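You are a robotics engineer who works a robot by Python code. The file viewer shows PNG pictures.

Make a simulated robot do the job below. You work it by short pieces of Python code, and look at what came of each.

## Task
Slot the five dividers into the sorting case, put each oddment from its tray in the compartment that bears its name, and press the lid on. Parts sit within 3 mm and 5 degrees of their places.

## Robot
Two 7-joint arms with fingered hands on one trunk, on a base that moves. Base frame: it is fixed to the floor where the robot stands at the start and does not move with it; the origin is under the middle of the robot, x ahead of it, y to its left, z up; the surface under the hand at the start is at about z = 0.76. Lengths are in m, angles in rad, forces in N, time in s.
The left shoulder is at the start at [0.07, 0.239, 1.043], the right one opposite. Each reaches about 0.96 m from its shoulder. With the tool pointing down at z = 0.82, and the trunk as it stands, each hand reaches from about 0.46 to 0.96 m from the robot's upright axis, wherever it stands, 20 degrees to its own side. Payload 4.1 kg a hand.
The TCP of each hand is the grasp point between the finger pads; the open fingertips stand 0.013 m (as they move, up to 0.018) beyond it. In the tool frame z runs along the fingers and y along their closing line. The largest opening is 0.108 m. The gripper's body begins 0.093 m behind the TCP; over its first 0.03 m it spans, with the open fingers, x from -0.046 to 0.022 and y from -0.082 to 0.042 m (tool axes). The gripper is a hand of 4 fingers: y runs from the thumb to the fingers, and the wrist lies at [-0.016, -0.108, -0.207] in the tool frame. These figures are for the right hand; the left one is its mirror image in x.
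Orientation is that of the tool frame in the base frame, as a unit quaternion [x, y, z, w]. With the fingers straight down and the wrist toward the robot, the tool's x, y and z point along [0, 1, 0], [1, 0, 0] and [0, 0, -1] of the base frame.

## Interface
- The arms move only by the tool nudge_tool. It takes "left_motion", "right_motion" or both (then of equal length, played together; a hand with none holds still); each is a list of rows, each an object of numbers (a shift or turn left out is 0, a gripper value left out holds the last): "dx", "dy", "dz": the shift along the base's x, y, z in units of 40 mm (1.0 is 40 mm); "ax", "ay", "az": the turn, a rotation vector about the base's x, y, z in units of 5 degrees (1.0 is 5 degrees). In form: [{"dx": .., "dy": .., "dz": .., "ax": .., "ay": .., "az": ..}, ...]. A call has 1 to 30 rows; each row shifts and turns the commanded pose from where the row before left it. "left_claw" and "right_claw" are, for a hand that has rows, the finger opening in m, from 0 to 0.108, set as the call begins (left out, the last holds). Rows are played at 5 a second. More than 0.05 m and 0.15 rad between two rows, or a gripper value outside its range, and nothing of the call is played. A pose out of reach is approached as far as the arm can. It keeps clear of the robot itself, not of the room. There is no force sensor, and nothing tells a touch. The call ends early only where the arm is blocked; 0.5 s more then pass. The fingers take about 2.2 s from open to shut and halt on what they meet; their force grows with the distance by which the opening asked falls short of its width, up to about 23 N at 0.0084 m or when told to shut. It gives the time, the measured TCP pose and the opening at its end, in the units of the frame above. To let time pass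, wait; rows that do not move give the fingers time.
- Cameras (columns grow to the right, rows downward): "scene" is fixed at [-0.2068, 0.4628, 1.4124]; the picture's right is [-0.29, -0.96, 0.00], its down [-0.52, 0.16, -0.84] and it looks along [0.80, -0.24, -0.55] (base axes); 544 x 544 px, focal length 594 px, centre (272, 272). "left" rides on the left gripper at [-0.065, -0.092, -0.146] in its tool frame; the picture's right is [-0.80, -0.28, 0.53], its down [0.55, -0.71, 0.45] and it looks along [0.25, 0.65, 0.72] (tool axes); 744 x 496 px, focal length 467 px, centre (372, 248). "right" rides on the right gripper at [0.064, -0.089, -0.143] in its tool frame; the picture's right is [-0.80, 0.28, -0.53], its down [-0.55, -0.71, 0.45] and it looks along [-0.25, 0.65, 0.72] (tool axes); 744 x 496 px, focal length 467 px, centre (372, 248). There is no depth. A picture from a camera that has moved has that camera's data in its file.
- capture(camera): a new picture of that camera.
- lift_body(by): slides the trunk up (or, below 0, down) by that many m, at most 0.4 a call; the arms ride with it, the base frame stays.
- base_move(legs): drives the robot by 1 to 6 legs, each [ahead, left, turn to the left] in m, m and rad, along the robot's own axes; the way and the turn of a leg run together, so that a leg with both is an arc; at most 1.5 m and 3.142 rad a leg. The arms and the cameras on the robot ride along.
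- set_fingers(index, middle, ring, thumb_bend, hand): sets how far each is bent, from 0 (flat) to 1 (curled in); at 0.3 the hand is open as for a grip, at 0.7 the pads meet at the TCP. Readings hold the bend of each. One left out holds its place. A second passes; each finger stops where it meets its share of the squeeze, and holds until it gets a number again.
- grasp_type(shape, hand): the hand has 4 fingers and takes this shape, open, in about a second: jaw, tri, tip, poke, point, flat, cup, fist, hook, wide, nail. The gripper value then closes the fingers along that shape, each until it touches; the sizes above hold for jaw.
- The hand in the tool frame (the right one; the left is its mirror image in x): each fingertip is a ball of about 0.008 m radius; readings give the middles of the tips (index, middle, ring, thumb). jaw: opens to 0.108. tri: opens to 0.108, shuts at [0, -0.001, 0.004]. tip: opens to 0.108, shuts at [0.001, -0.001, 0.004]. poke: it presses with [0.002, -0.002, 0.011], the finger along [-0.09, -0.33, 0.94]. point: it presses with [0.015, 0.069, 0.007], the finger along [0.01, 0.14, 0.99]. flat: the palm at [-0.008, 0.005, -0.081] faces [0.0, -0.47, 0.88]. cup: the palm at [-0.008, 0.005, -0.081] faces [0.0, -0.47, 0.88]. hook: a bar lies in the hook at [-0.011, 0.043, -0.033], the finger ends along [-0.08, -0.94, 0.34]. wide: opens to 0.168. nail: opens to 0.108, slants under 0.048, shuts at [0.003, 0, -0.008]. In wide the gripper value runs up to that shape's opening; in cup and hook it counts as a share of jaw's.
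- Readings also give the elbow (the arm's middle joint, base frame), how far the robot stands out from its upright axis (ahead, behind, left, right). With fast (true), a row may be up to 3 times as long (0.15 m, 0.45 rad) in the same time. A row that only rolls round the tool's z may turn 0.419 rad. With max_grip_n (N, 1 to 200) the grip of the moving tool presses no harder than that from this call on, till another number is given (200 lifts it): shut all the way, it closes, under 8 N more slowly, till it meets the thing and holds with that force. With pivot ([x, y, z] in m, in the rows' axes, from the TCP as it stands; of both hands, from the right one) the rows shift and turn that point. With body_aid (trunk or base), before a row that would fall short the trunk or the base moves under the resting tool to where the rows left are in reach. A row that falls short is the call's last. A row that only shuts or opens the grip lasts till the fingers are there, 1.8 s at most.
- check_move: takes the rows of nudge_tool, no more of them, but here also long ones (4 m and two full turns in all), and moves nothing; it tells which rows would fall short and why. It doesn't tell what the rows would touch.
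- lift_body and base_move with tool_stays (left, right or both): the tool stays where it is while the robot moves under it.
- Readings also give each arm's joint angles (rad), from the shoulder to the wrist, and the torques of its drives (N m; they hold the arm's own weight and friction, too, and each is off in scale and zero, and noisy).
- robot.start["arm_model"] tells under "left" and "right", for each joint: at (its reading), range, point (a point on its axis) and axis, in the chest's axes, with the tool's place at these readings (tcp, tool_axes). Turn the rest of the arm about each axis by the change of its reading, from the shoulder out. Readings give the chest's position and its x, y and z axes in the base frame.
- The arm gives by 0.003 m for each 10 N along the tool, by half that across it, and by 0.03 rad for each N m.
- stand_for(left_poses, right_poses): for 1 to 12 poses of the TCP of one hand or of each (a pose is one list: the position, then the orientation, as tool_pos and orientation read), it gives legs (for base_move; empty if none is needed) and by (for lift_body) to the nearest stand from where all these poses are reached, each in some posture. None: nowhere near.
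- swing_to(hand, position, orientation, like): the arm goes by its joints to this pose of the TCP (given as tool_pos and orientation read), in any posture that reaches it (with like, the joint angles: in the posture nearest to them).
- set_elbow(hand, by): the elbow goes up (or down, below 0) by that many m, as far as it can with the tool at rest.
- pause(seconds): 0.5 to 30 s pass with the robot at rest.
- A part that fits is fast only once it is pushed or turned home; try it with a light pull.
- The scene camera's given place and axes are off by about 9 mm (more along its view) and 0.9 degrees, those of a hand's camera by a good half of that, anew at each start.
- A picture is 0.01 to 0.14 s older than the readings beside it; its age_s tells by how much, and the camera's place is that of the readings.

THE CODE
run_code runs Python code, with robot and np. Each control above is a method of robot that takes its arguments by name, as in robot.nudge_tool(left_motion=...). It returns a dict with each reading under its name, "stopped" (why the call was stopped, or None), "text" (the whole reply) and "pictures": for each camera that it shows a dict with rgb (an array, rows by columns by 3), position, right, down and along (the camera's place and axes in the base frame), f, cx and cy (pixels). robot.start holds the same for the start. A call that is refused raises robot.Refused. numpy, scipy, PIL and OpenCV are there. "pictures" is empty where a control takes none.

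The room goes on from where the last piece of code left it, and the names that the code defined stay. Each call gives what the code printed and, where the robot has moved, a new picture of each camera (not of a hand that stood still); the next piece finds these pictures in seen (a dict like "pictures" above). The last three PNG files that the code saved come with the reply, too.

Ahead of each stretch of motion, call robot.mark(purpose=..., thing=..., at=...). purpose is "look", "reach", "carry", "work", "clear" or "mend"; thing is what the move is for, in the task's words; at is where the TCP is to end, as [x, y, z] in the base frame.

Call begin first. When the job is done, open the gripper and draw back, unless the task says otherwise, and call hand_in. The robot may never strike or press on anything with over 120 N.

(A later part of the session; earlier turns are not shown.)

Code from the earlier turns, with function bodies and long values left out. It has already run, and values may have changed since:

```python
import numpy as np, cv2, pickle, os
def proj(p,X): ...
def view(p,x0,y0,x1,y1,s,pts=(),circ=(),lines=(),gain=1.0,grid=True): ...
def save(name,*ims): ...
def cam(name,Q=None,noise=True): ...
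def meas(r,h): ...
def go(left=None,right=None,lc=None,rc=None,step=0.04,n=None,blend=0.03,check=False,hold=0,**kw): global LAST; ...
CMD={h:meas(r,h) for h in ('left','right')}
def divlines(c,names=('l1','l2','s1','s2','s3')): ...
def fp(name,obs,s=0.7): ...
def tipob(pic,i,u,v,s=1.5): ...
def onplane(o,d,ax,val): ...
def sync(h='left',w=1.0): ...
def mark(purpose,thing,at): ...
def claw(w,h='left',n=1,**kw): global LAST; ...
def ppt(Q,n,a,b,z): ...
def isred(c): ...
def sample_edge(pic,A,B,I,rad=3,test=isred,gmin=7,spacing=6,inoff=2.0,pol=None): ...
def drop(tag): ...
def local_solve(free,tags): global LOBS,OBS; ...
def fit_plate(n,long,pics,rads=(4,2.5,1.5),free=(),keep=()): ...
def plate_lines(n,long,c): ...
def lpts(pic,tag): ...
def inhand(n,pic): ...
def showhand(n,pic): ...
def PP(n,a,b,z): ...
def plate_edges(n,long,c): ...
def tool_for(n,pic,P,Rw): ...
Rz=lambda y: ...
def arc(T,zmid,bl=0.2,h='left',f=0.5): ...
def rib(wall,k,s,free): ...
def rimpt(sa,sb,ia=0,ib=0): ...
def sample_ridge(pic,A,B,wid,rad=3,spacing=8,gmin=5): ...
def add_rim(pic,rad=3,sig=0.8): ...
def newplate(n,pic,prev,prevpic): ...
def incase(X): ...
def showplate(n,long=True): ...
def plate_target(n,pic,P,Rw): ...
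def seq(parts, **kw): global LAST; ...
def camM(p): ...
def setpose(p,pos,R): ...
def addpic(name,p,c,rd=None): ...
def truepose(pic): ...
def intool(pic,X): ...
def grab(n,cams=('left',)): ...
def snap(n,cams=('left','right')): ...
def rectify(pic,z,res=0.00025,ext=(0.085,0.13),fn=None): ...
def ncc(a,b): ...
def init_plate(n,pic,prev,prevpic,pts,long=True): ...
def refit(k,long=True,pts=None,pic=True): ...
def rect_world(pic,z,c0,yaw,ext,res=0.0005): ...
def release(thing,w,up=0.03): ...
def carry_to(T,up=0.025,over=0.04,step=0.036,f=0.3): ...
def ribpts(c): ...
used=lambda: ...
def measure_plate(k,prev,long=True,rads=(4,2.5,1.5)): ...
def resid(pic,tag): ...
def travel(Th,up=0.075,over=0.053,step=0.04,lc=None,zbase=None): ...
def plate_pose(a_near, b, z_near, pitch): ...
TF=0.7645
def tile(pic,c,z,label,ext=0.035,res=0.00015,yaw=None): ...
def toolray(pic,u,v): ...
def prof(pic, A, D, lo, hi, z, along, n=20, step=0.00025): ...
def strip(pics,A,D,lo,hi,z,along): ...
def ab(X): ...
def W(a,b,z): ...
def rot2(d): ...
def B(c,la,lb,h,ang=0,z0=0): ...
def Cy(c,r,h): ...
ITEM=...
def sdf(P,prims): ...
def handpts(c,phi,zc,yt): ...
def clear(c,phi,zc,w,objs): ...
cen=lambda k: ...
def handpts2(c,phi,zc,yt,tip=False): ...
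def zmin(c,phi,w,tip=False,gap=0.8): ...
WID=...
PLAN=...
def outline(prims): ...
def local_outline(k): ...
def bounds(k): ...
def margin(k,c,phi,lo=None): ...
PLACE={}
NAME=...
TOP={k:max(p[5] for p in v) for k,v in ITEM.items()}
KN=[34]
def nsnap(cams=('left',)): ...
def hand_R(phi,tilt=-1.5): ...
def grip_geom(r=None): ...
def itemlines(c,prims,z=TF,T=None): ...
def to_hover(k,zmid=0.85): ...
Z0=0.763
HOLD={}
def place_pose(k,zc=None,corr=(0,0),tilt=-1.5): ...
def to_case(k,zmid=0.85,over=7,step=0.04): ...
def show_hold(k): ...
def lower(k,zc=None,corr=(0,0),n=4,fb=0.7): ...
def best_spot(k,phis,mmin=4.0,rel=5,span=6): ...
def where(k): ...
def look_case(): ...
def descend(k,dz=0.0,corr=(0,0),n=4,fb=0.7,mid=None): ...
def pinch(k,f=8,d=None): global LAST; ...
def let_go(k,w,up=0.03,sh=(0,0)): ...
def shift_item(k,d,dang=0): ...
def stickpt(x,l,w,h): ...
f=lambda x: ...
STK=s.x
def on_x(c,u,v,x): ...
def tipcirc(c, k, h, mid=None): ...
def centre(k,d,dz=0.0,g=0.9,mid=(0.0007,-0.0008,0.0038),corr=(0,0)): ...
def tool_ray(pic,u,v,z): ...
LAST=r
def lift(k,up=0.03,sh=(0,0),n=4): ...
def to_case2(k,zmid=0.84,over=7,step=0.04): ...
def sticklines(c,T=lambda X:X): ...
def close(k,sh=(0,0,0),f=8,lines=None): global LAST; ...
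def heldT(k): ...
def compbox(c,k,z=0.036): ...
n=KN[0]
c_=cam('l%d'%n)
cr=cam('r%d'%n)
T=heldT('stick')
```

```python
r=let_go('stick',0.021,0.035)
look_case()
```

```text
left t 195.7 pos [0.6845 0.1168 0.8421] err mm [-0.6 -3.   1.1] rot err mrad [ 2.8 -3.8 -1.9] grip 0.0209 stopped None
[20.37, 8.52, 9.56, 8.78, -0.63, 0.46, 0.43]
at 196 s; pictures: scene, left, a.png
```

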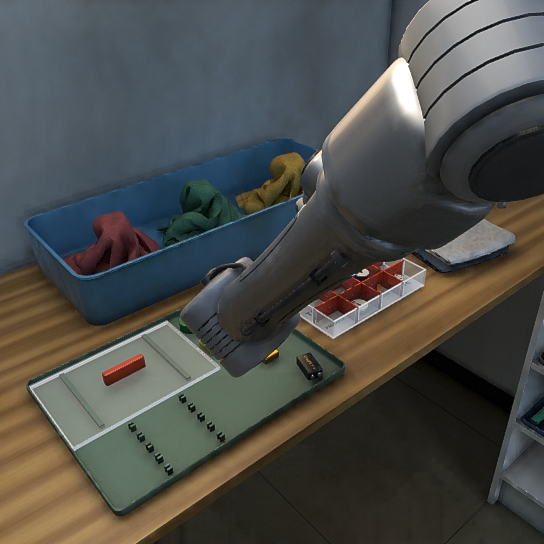

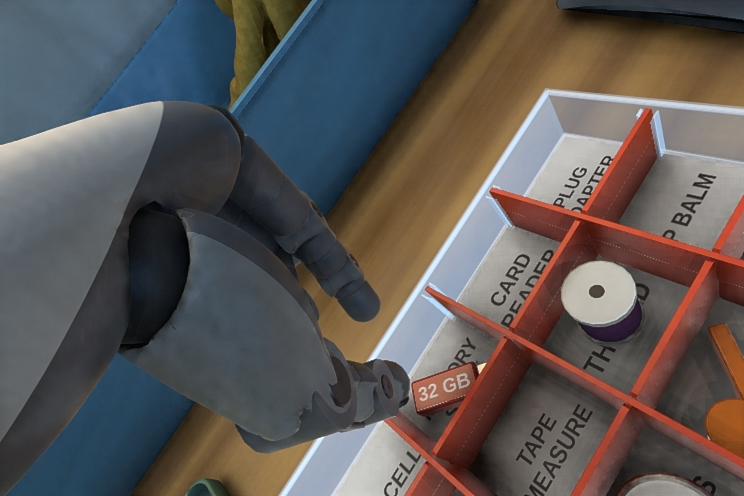

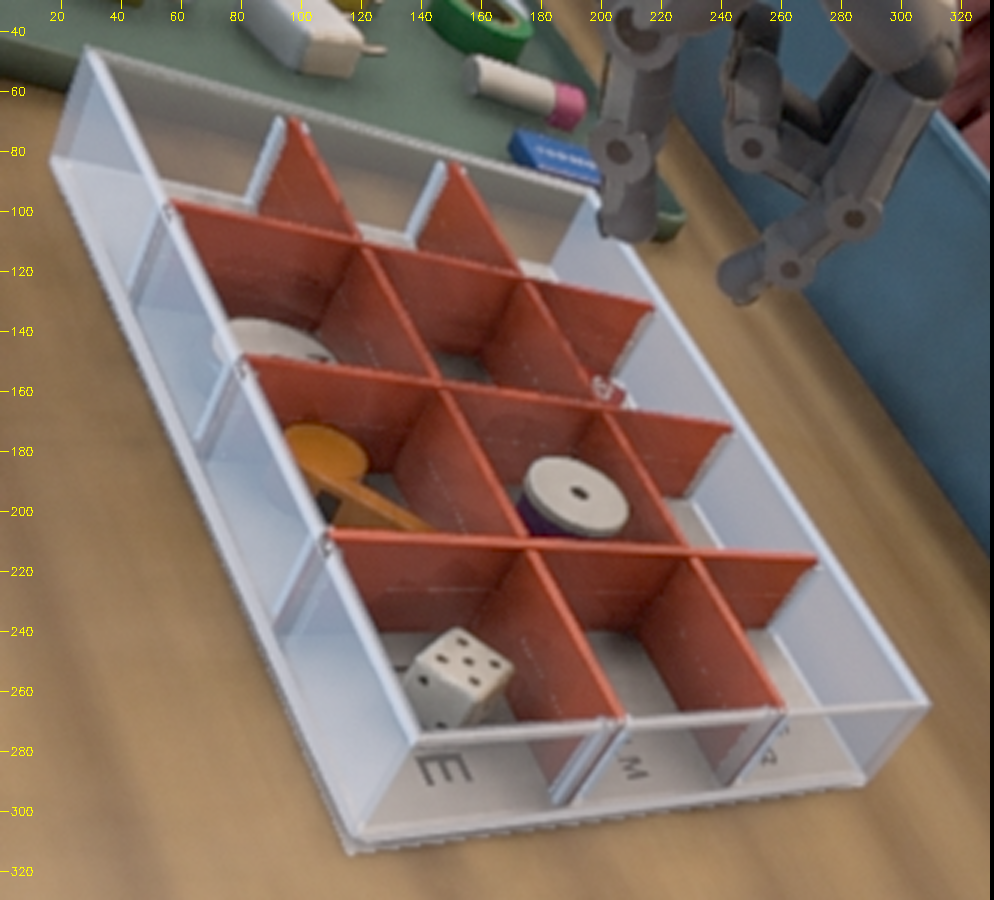

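```python
def search(k,tip,phis,mmin=4.0,w=None,top=5):
    w=WID[k] if w is None else w; (a0,a1),(b0,b1)=bounds(k); out=[]; lo=local_outline(k)
    for phi in phis:
        cand=[(margin(k,np.array([a,b]),phi,lo),a,b) for a in np.arange((a0+a1)/2-9,(a0+a1)/2+9.1,1.) for b in np.arange((b0+b1)/2-10,(b0+b1)/2+10.1,1.)]
        cand=[x for x in cand if x[0]>=mmin]
        if not cand: continue
        cand.sort(reverse=True); cand=cand[:1]+cand[1::max(1,len(cand)//25)]
        res=sorted((zmin(np.array([a,b]),phi,w,tip)+0.5,-m,phi,a,b) for m,a,b in cand)
        out.append(res[0]); bm=max(res,key=lambda x:-x[1])
        print(k,phi,'deepest',np.round(res[0],1),'widest',np.round(bm,1))
PLAN['padlock']=((2,0),-90,9.0,35)
search('padlock',True,[-90,-75,-60,-45,-30,0])
PLAN['plug']=((1,0.4),-69,15,40)
search('plug',True,[-90,-75,-60,-30,-15,0])
search('card',True,[-105,-90,-75,-65,-55])
```

```text
padlock -90 deepest [ 41.   -4.5 -90.  -56.1  89.2] widest [ 41.   -4.5 -90.  -56.1  89.2]
padlock 0 deepest [ 43.   -5.7   0.  -46.1  83.2] widest [ 45.   -9.4   0.  -50.1  84.2]
plug -90 deepest [ 42.5  -4.1 -90.   43.1 -89.2] widest [ 43.   -5.1 -90.   44.1 -88.2]
plug -15 deepest [ 44.5  -4.7 -15.   50.1 -97.2] widest [ 44.5  -4.7 -15.   50.1 -97.2]
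plug 0 deepest [ 44.5  -7.4   0.   50.1 -98.2] widest [ 44.5  -7.4   0.   50.1 -98.2]
card -105 deepest [  43.    -4.4 -105.    49.1  -30. ] widest [  43.    -4.4 -105.    49.1  -30. ]
card -90 deepest [ 43.   -7.  -90.   47.1 -30. ] widest [ 43.   -7.  -90.   47.1 -30. ]
card -75 deepest [ 43.   -4.4 -75.   49.1 -30. ] widest [ 43.   -4.4 -75.   49.1 -30. ]
at 196 s; pictures: none, as the robot has not moved
```

```python
PLACE['padlock']=(-90,np.array([-56.1,89.6]),4.5,41.5); PLACE['plug']=(0,np.array([50.1,-98.0]),7.4,44.5); PLACE['card']=(-90,np.array([49.5,-30.0]),7,43.0)
def to_hover(k,zmid=0.85):
    off,phi,zc,w=PLAN[k]; c=cen(k)+off; R=hand_R(phi); p=CMD['left'][0]
    G=W(*c,TF+zc/1000+0.004); mark('reach',NAME[k],G); Ph=W(*c,TF+(max(TOP[k],14)+8+7)/1000+0.006)
    r=go(left=[(np.r_[p[:2]+0.1*(Ph[:2]-p[:2]),max(zmid,p[2]+0.004)],None,0.04),(np.r_[Ph[:2],zmid],R,0.05),(Ph,R)],lc=w/1000,step=0.042)
    n=nsnap(); c_=cam('l%d'%n); print(r['left_fingertips'])
    q=proj(c_,W(*cen(k),TF)); x0=int(np.clip(q[0]-150,0,444)); y0=int(np.clip(q[1]-140,0,236))
    save('a.png',view(c_,x0,y0,x0+300,y0+260,4,lines=itemlines(c_,ITEM[k])+tipcirc(c_,k,8),gain=1.3))
to_hover('padlock',zmid=0.848)
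```

```text
left t 198.5 pos [0.519  0.2704 0.7994] err mm [-2.6 -0.6 -0.1] rot err mrad [-2.5  0.7 -1.7] grip 0.0338 stopped None
[[0.0002, 0.0248, 0.0041], [0.009, -0.0039, -0.051], [0.0269, -0.0091, -0.0608], [0.0024, -0.0259, 0.0028]]
at 199 s; pictures: scene, left, a.png
```

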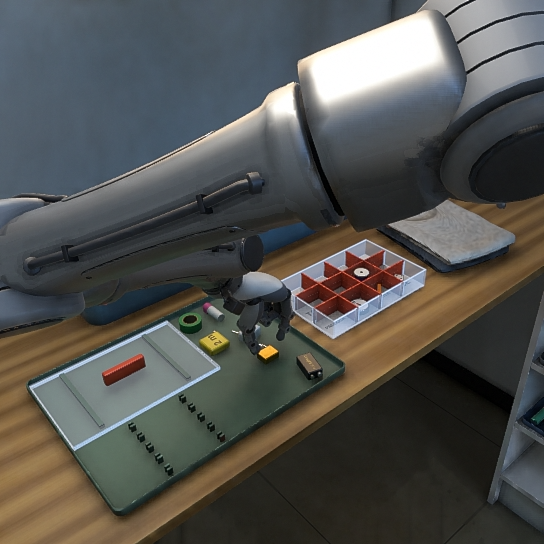

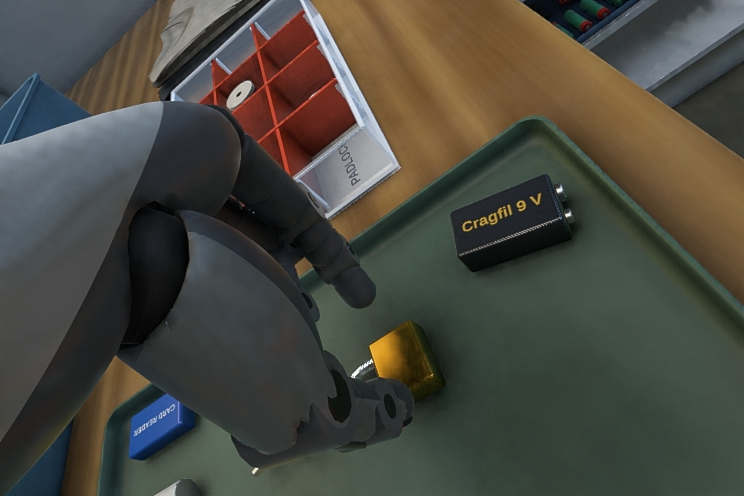

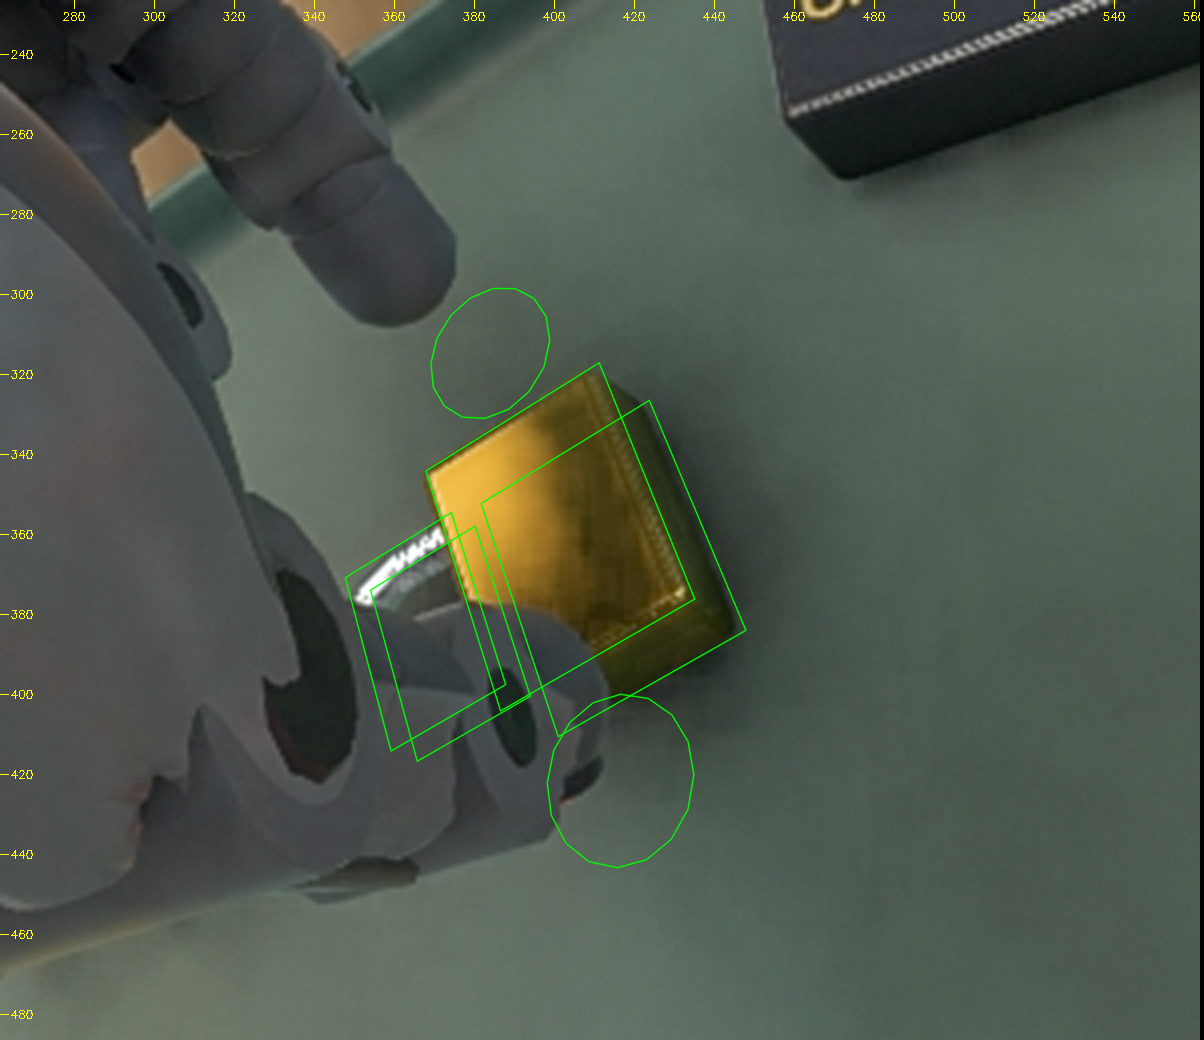

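```python
d=descend('padlock',dz=-0.0011,mid=[0.0006,-0.0012,0.0035],fb=0.5); print(LAST['left_joint torques'])
if np.linalg.norm(d)<2.5: close('padlock',(-0.5*d[0],-0.5*d[1],0) if np.linalg.norm(d)>1.2 else (0,0,0),f=10)
```

```text
left t 199.6 pos [0.5216 0.2681 0.7773] err mm [-1.2 -1.9  1.3] rot err mrad [-2.5  0.7  0.3] grip 0.0341 stopped None
pinch off by [-0.6 -1.6] height 9.3
[13.22, 19.68, 10.73, 5.39, -0.1, 0.46, 0.5]
left t 201.5 pos [0.5226 0.2698 0.7778] err mm [-0.2 -1.1  1.8] rot err mrad [-0.2 -0.8 -1.7] grip 0.0261 stopped None
[[-0.0002, 0.0188, 0.0043], [0.0091, -0.004, -0.062], [0.0267, -0.0055, -0.0699], [0.0007, -0.0225, 0.0027]] [13.2, 19.71, 10.83, 5.08, 0.03, 0.57, 0.46]
at 202 s; pictures: scene, left, a.png
```

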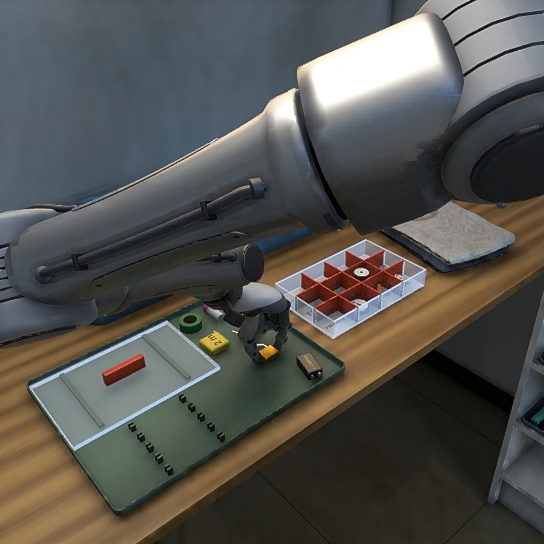

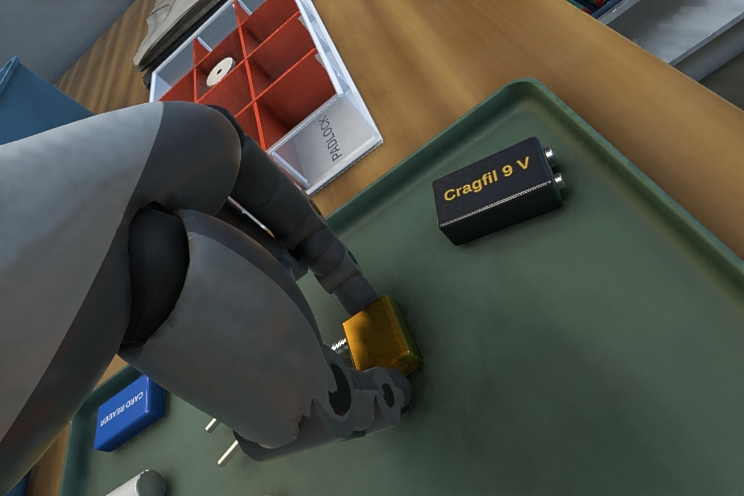

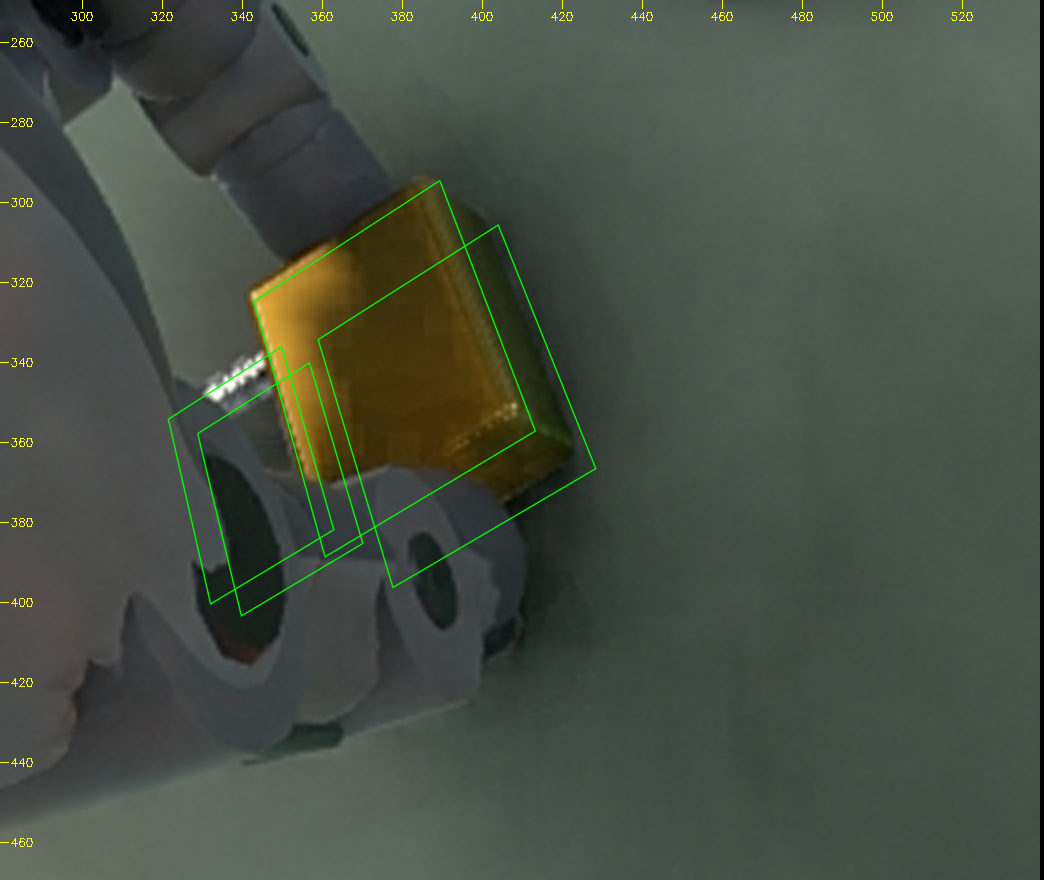

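```python
lift('padlock',0.032)
```

```text
left t 202.8 pos [0.522  0.2687 0.8087] err mm [-0.8 -2.2  0.7] rot err mrad [ 0.2 -2.8 -1.6] grip 0.0267 stopped None
[[-0.0002, 0.0188, 0.0043], [0.0083, -0.0034, -0.0631], [0.0277, -0.0051, -0.0716], [0.0007, -0.0225, 0.0027]]
at 203 s; pictures: scene, left, a.png
```

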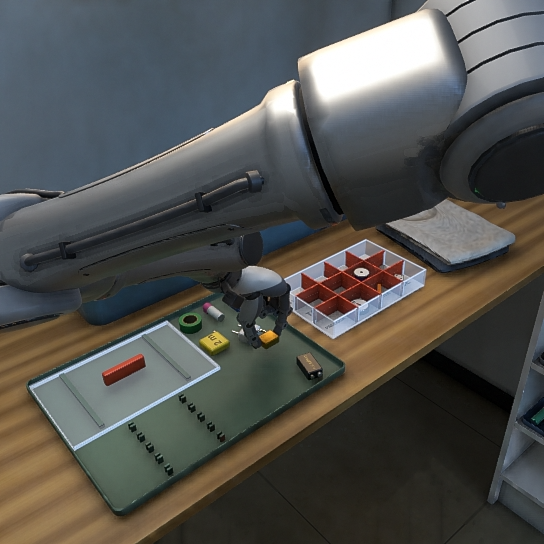

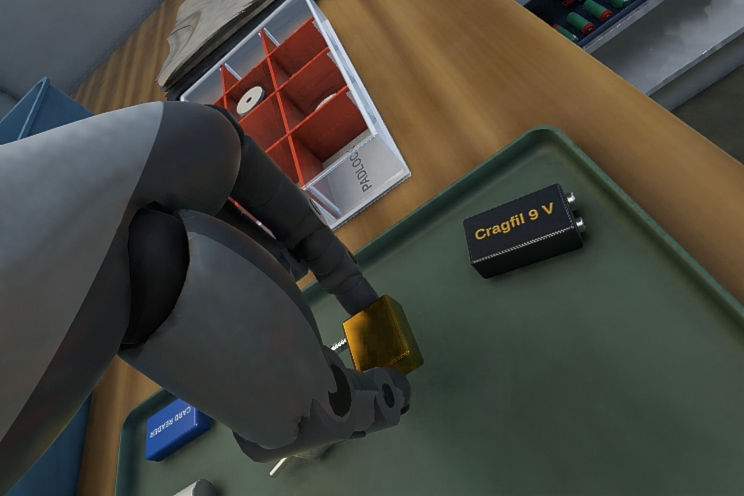

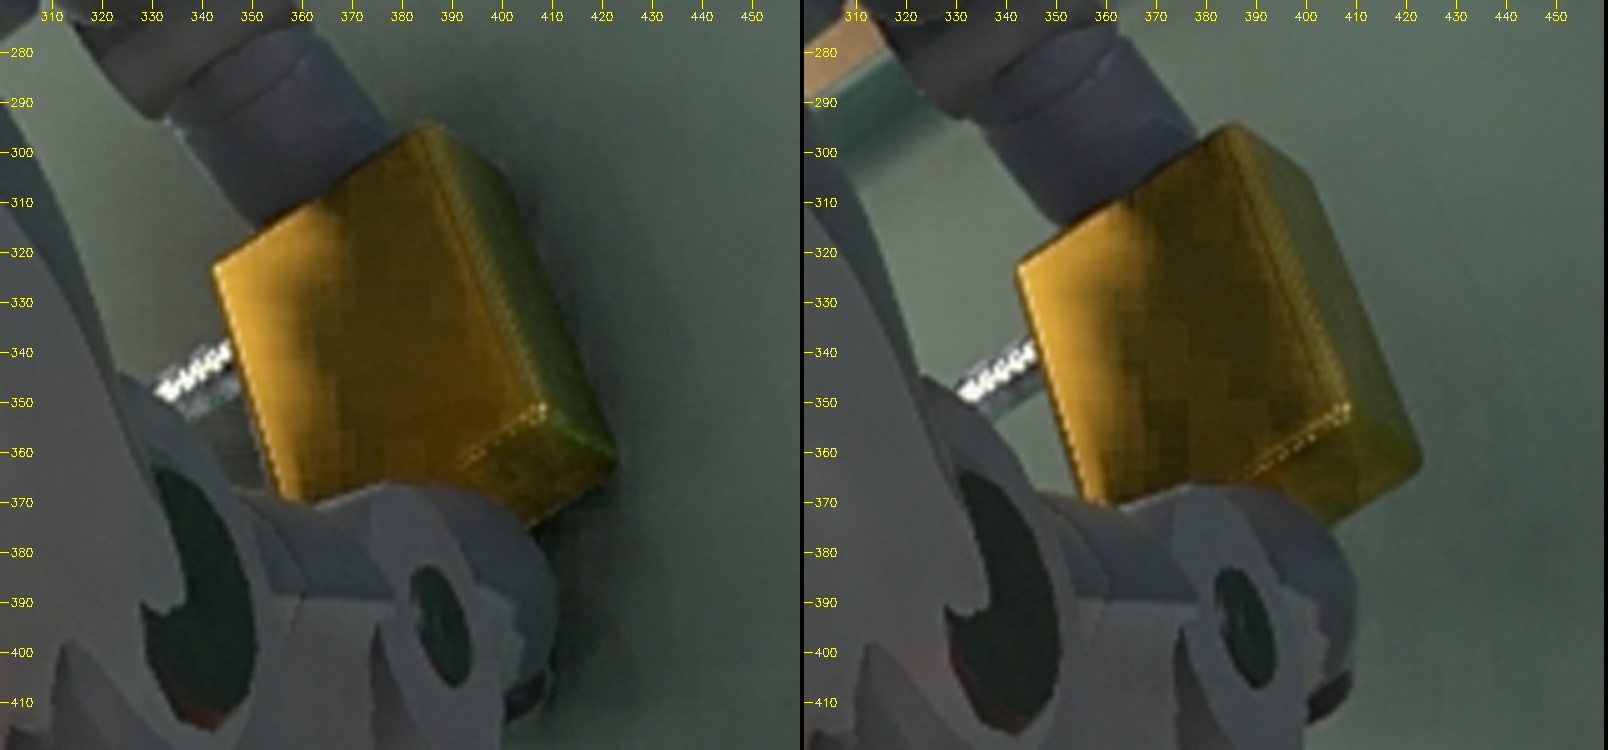

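```python
shift_item('padlock',(0.5,-0.8))
to_case2('padlock',zmid=0.832)
def foot(k):
    T=heldT(k); P=np.array([ab(T(W(*p,TF))) for p in outline(ITEM[k])]); print('outline a',P[:,0].min().round(1),P[:,0].max().round(1),'b',P[:,1].min().round(1),P[:,1].max().round(1),'bounds',bounds(k))
foot('padlock')
```

```text
left t 204.7 pos [0.5637 0.1248 0.821 ] err mm [-1.6 -2.5  0.8] rot err mrad [-0.2 -0.9 -3.6] grip 0.0267 stopped None
[[-0.0002, 0.0188, 0.0043], [0.0083, -0.0034, -0.0631], [0.0277, -0.0051, -0.0716], [0.0007, -0.0225, 0.0027]]
pinch at [-58.5  87.9] want [-56.1  89.6] height over floor 51.9
outline a -72.5 -33.7 b 72.3 101.3 bounds ((-74.3, -25.9), (61.1, 119.4))
at 205 s; pictures: scene, left, a.png
```

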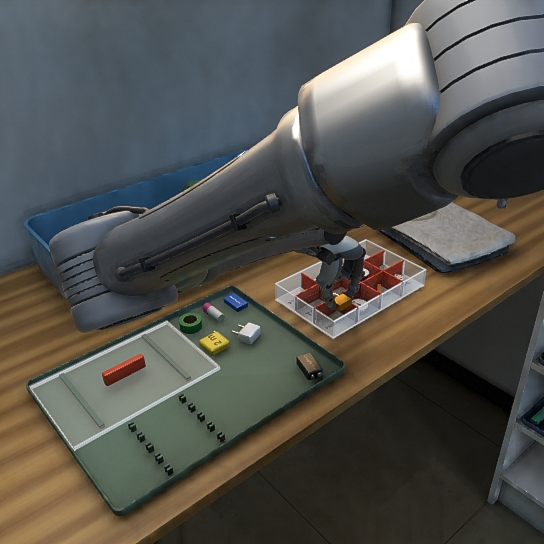

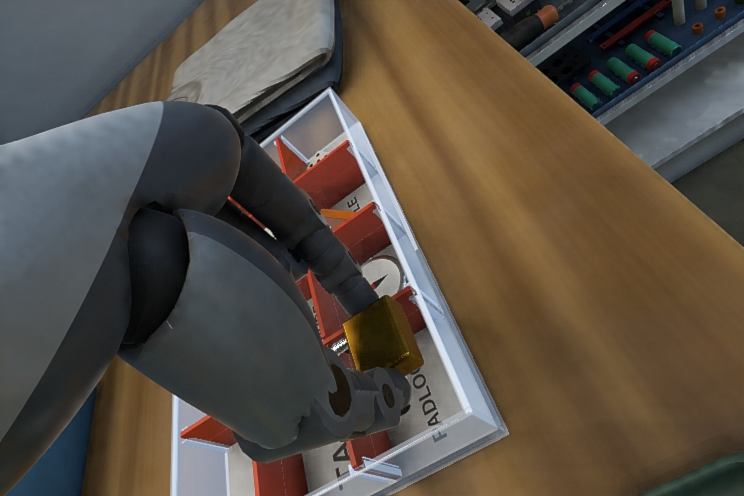

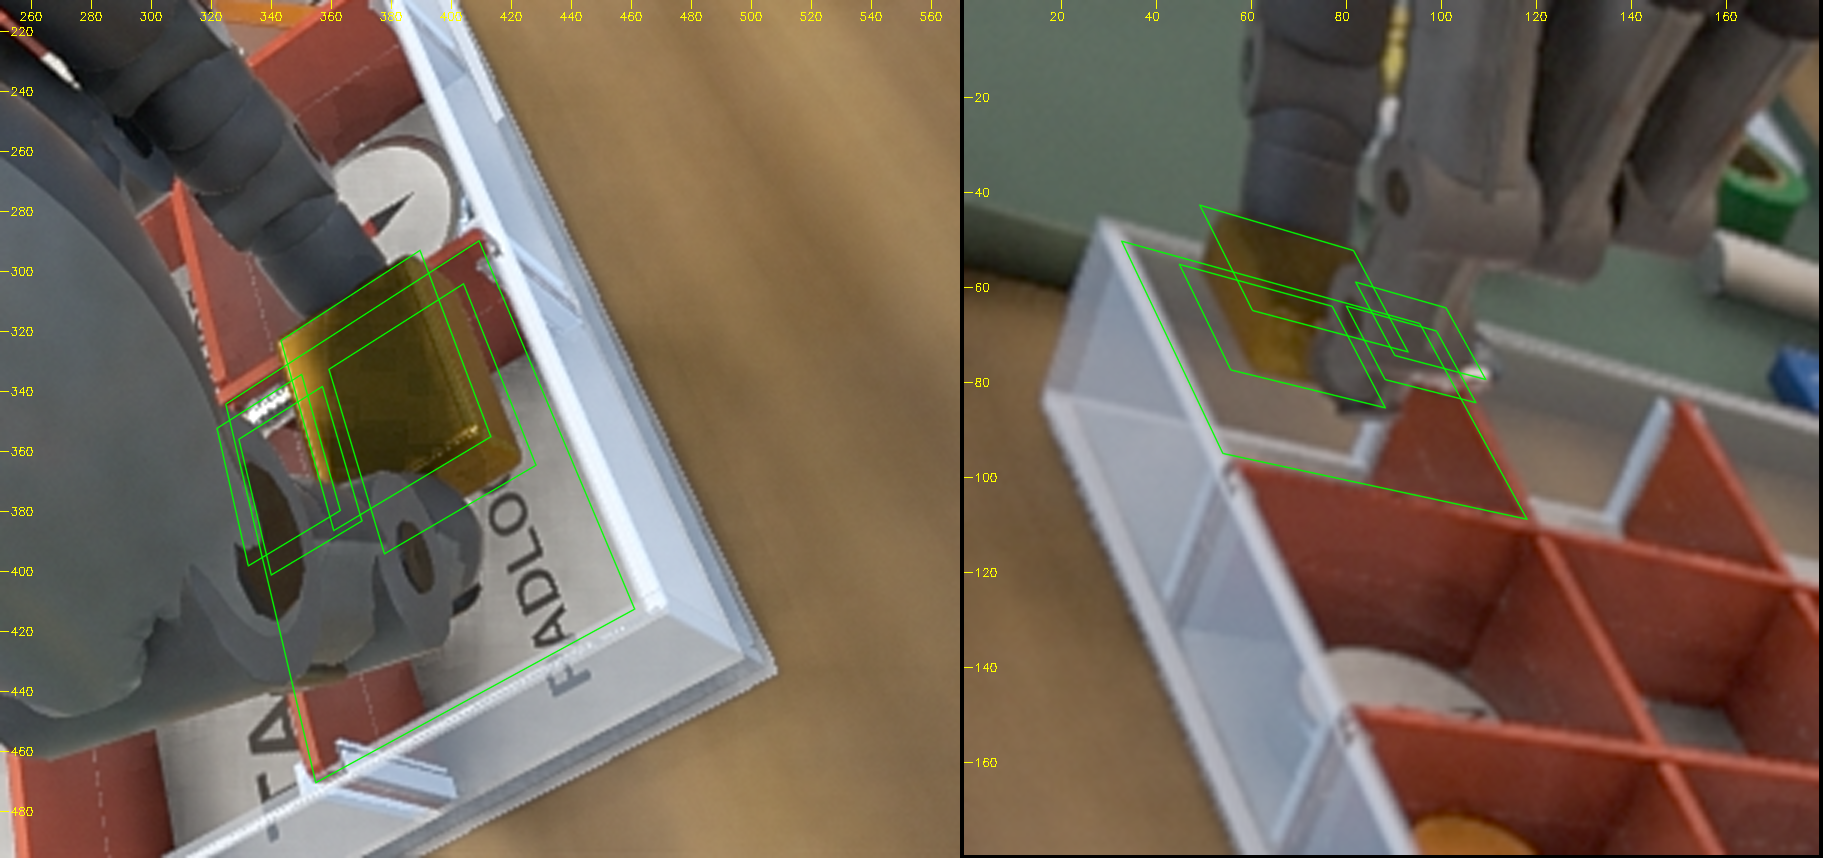

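```python
shift_item('padlock',(1.2,0.3))
lower('padlock',n=3,fb=0.75); foot('padlock')
```

```text
left t 205.8 pos [0.5653 0.1274 0.8108] err mm [-1.2 -1.8  0.2] rot err mrad [-0.2 -0.8 -1.7] grip 0.0273 stopped None
pinch at [-56.1  89.6] height over floor 41.7
[[-0.0002, 0.0188, 0.0043], [0.0083, -0.0034, -0.0631], [0.0277, -0.0051, -0.0716], [0.0007, -0.0225, 0.0027]]
outline a -68.8 -30.0 b 74.4 103.4 bounds ((-74.3, -25.9), (61.1, 119.4))
at 206 s; pictures: scene, left, a.png
```

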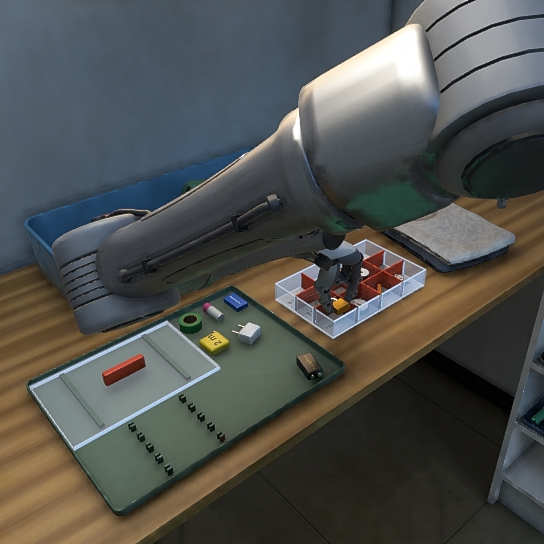

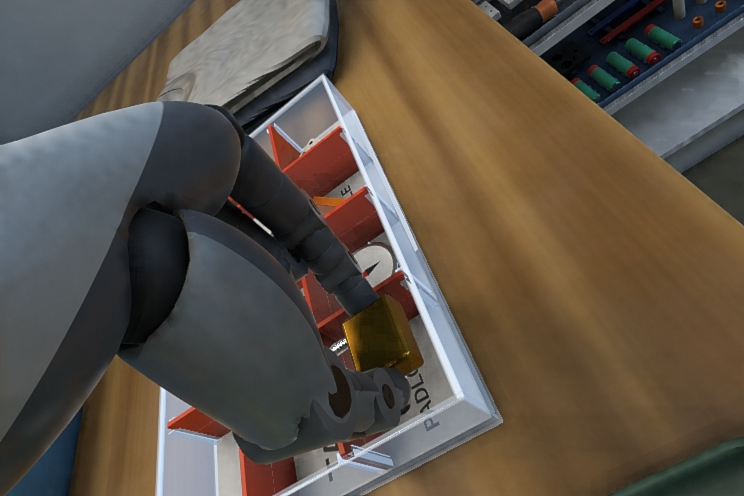

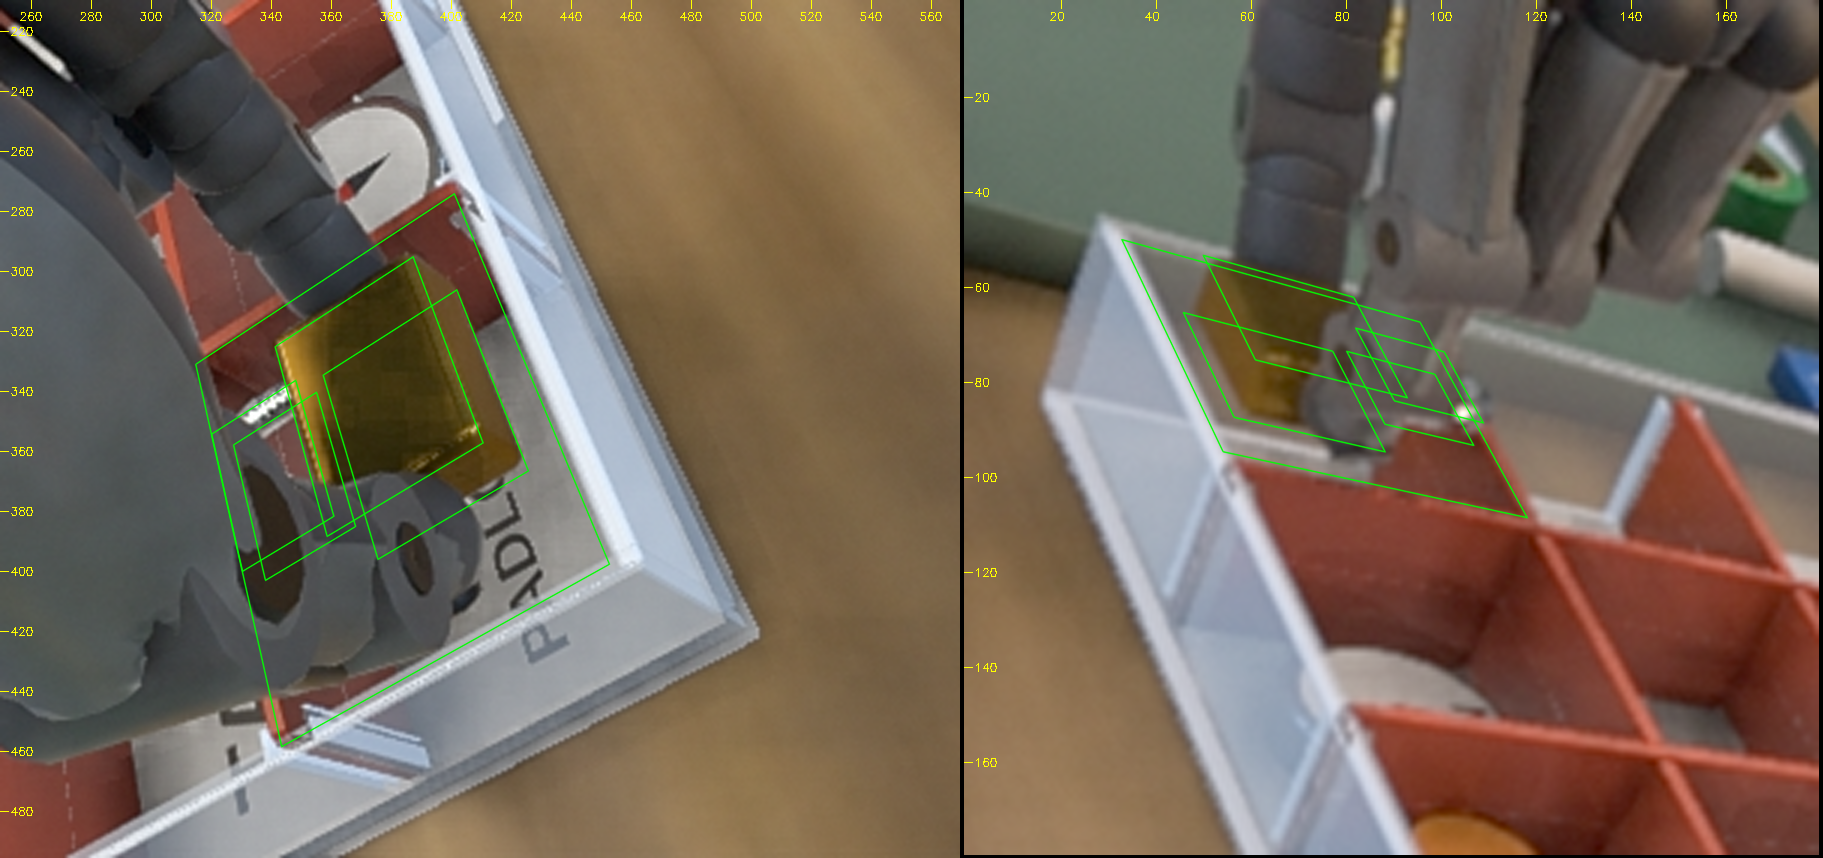

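```python
r=let_go('padlock',0.034,0.033,sh=(-0.8,0))
look_case()
```

```text
left t 207.9 pos [0.5654 0.1276 0.8444] err mm [-0.3 -1.3  0.8] rot err mrad [ 0.2 -2.8 -1.6] grip 0.0345 stopped None
[18.63, 14.61, 12.25, 6.63, -0.27, 0.73, 0.43]
at 208 s; pictures: scene, left, a.png
```

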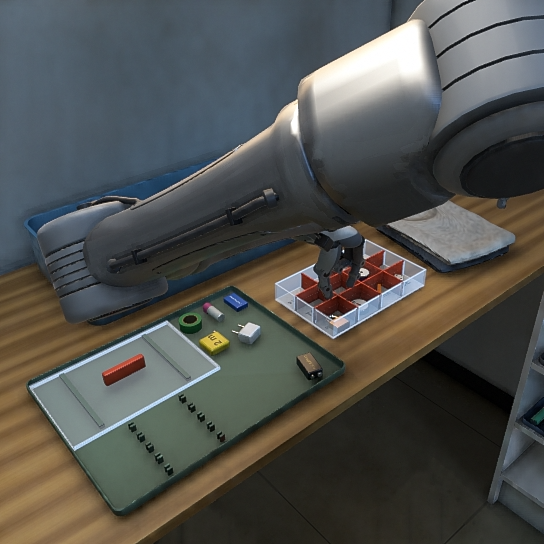

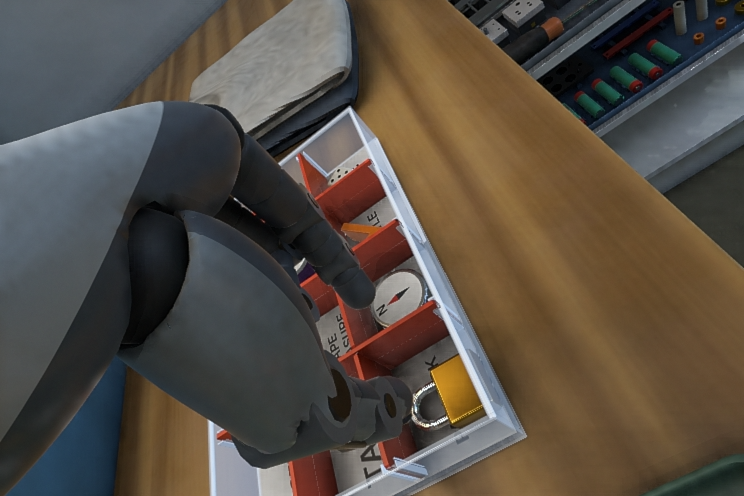

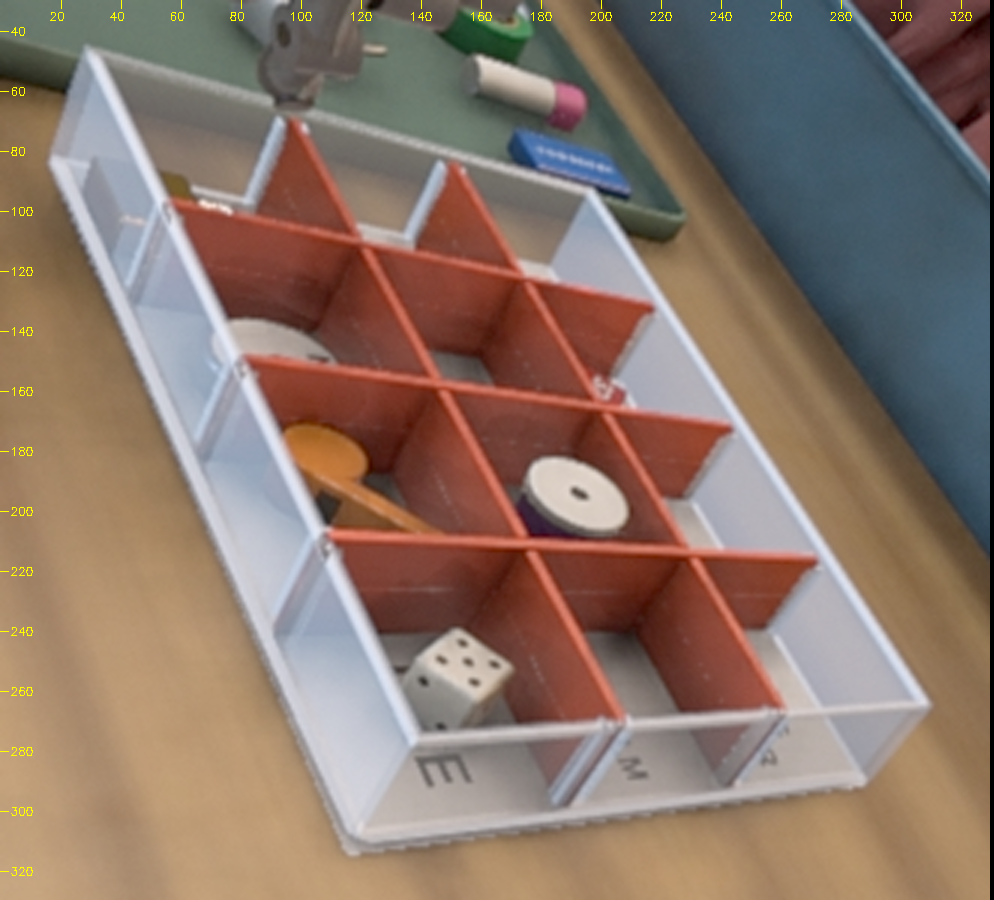

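```python
PLAN['plug']=((0.8,0.3),-69,15,40)
to_hover('plug',zmid=0.848)
```

```text
left t 209.7 pos [0.5762 0.2843 0.8069] err mm [-1.4 -1.5 -0.1] rot err mrad [-1.2  3.6 -2. ] grip 0.0396 stopped None
[[-0.0001, 0.0264, 0.0037], [0.0087, -0.0038, -0.0512], [0.0274, -0.0085, -0.0596], [0.0016, -0.0276, 0.0033]]
at 210 s; pictures: scene, left, a.png
```

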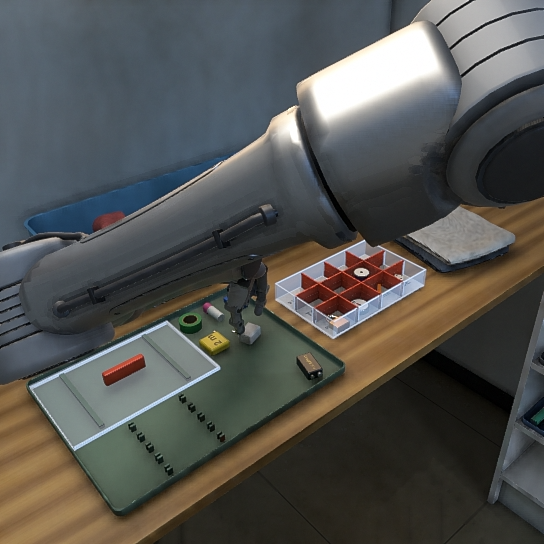

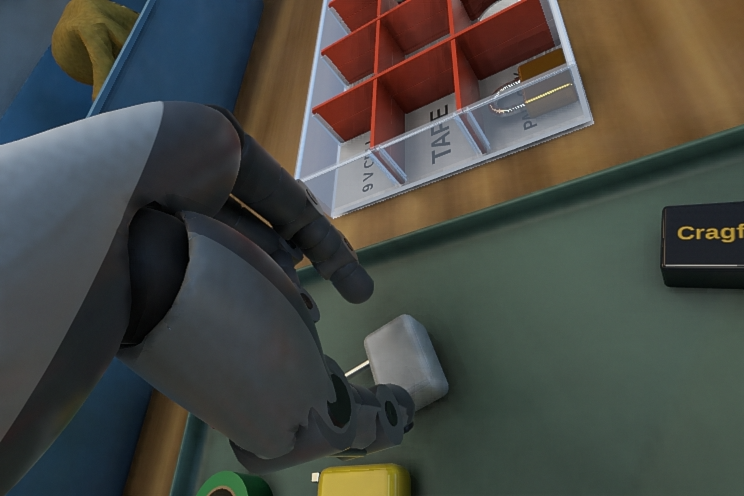

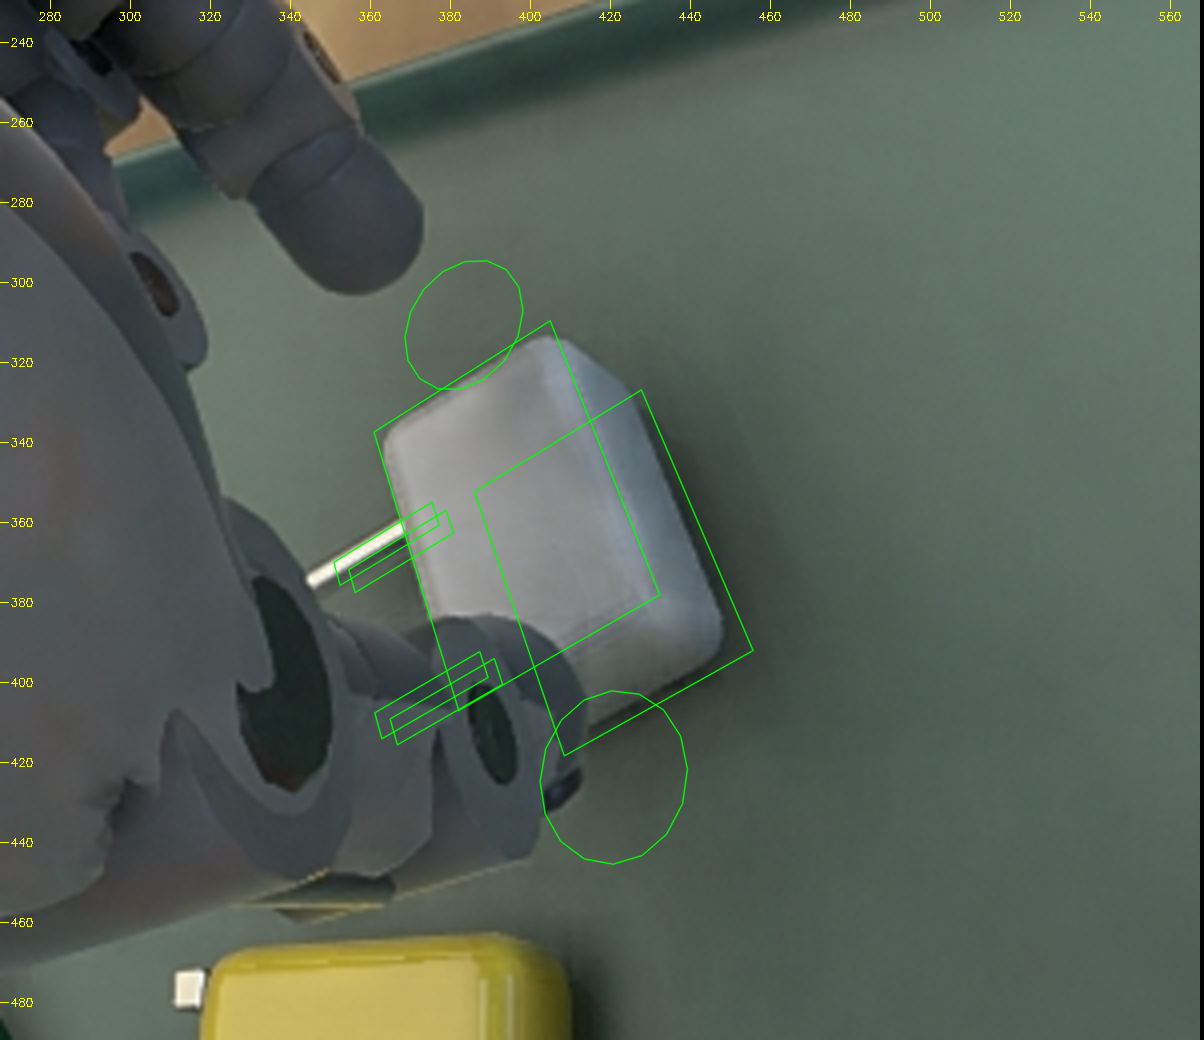

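```python
u,v=rot2(21)
ITEM['plug']=[ITEM['plug'][0]]+[(t,c+1.5*u,8.5,l2,z0,z1,a) for t,c,l1,l2,z0,z1,a in ITEM['plug'][1:]]
PLAN['plug']=((0.8,0.3),-69,14,40); PLACE['plug']=(0,np.array([50.1,-98.5]),7.4,44.5); print(margin('plug',PLACE['plug'][1],0))
d=descend('plug',mid=[0.0006,-0.0012,0.0035],fb=0.5)
if np.linalg.norm(d)<2.5:
    close('plug',f=10)
    if 0.026<LAST['left_grip_width']<0.036: to_case('plug',zmid=0.845); where('plug'); foot('plug')
```

```text
7.44337976831293
left t 210.8 pos [0.5782 0.2842 0.783 ] err mm [-0.4 -1.1  0.9] rot err mrad [ 1.5  2.5 -4.5] grip 0.0396 stopped None
pinch off by [ 0.1 -0.5] height 15.0
left t 212.1 pos [0.5782 0.2841 0.7833] err mm [-0.4 -1.2  1.2] rot err mrad [ 0.4 -0.1 -4.5] grip 0.0323 stopped None
[[-0.001, 0.0226, 0.0038], [0.0091, -0.0039, -0.0581], [0.0269, -0.0075, -0.0658], [0.0008, -0.0249, 0.0027]] [15.21, 20.34, 12.02, 6.22, -0.32, 0.71, 0.47]
left t 216.2 pos [ 0.7349 -0.0031  0.825 ] err mm [-2.2 -1.2  0. ] rot err mrad [ 2.1 -0.8 -2. ] grip 0.0304 stopped None
[[0.0004, 0.0224, 0.0043], [0.0087, -0.002, -0.063], [0.0273, -0.0046, -0.0699], [0.0008, -0.0249, 0.0027]]
pinch at [ 47.5 -98. ] want [ 50.1 -98.5] height over floor 55.9
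outline a 30.2 63.8 b -110.8 -69.7 bounds ((25.9, 74.3), (-119.4, -61.1))
at 216 s; pictures: scene, left, a.png
```

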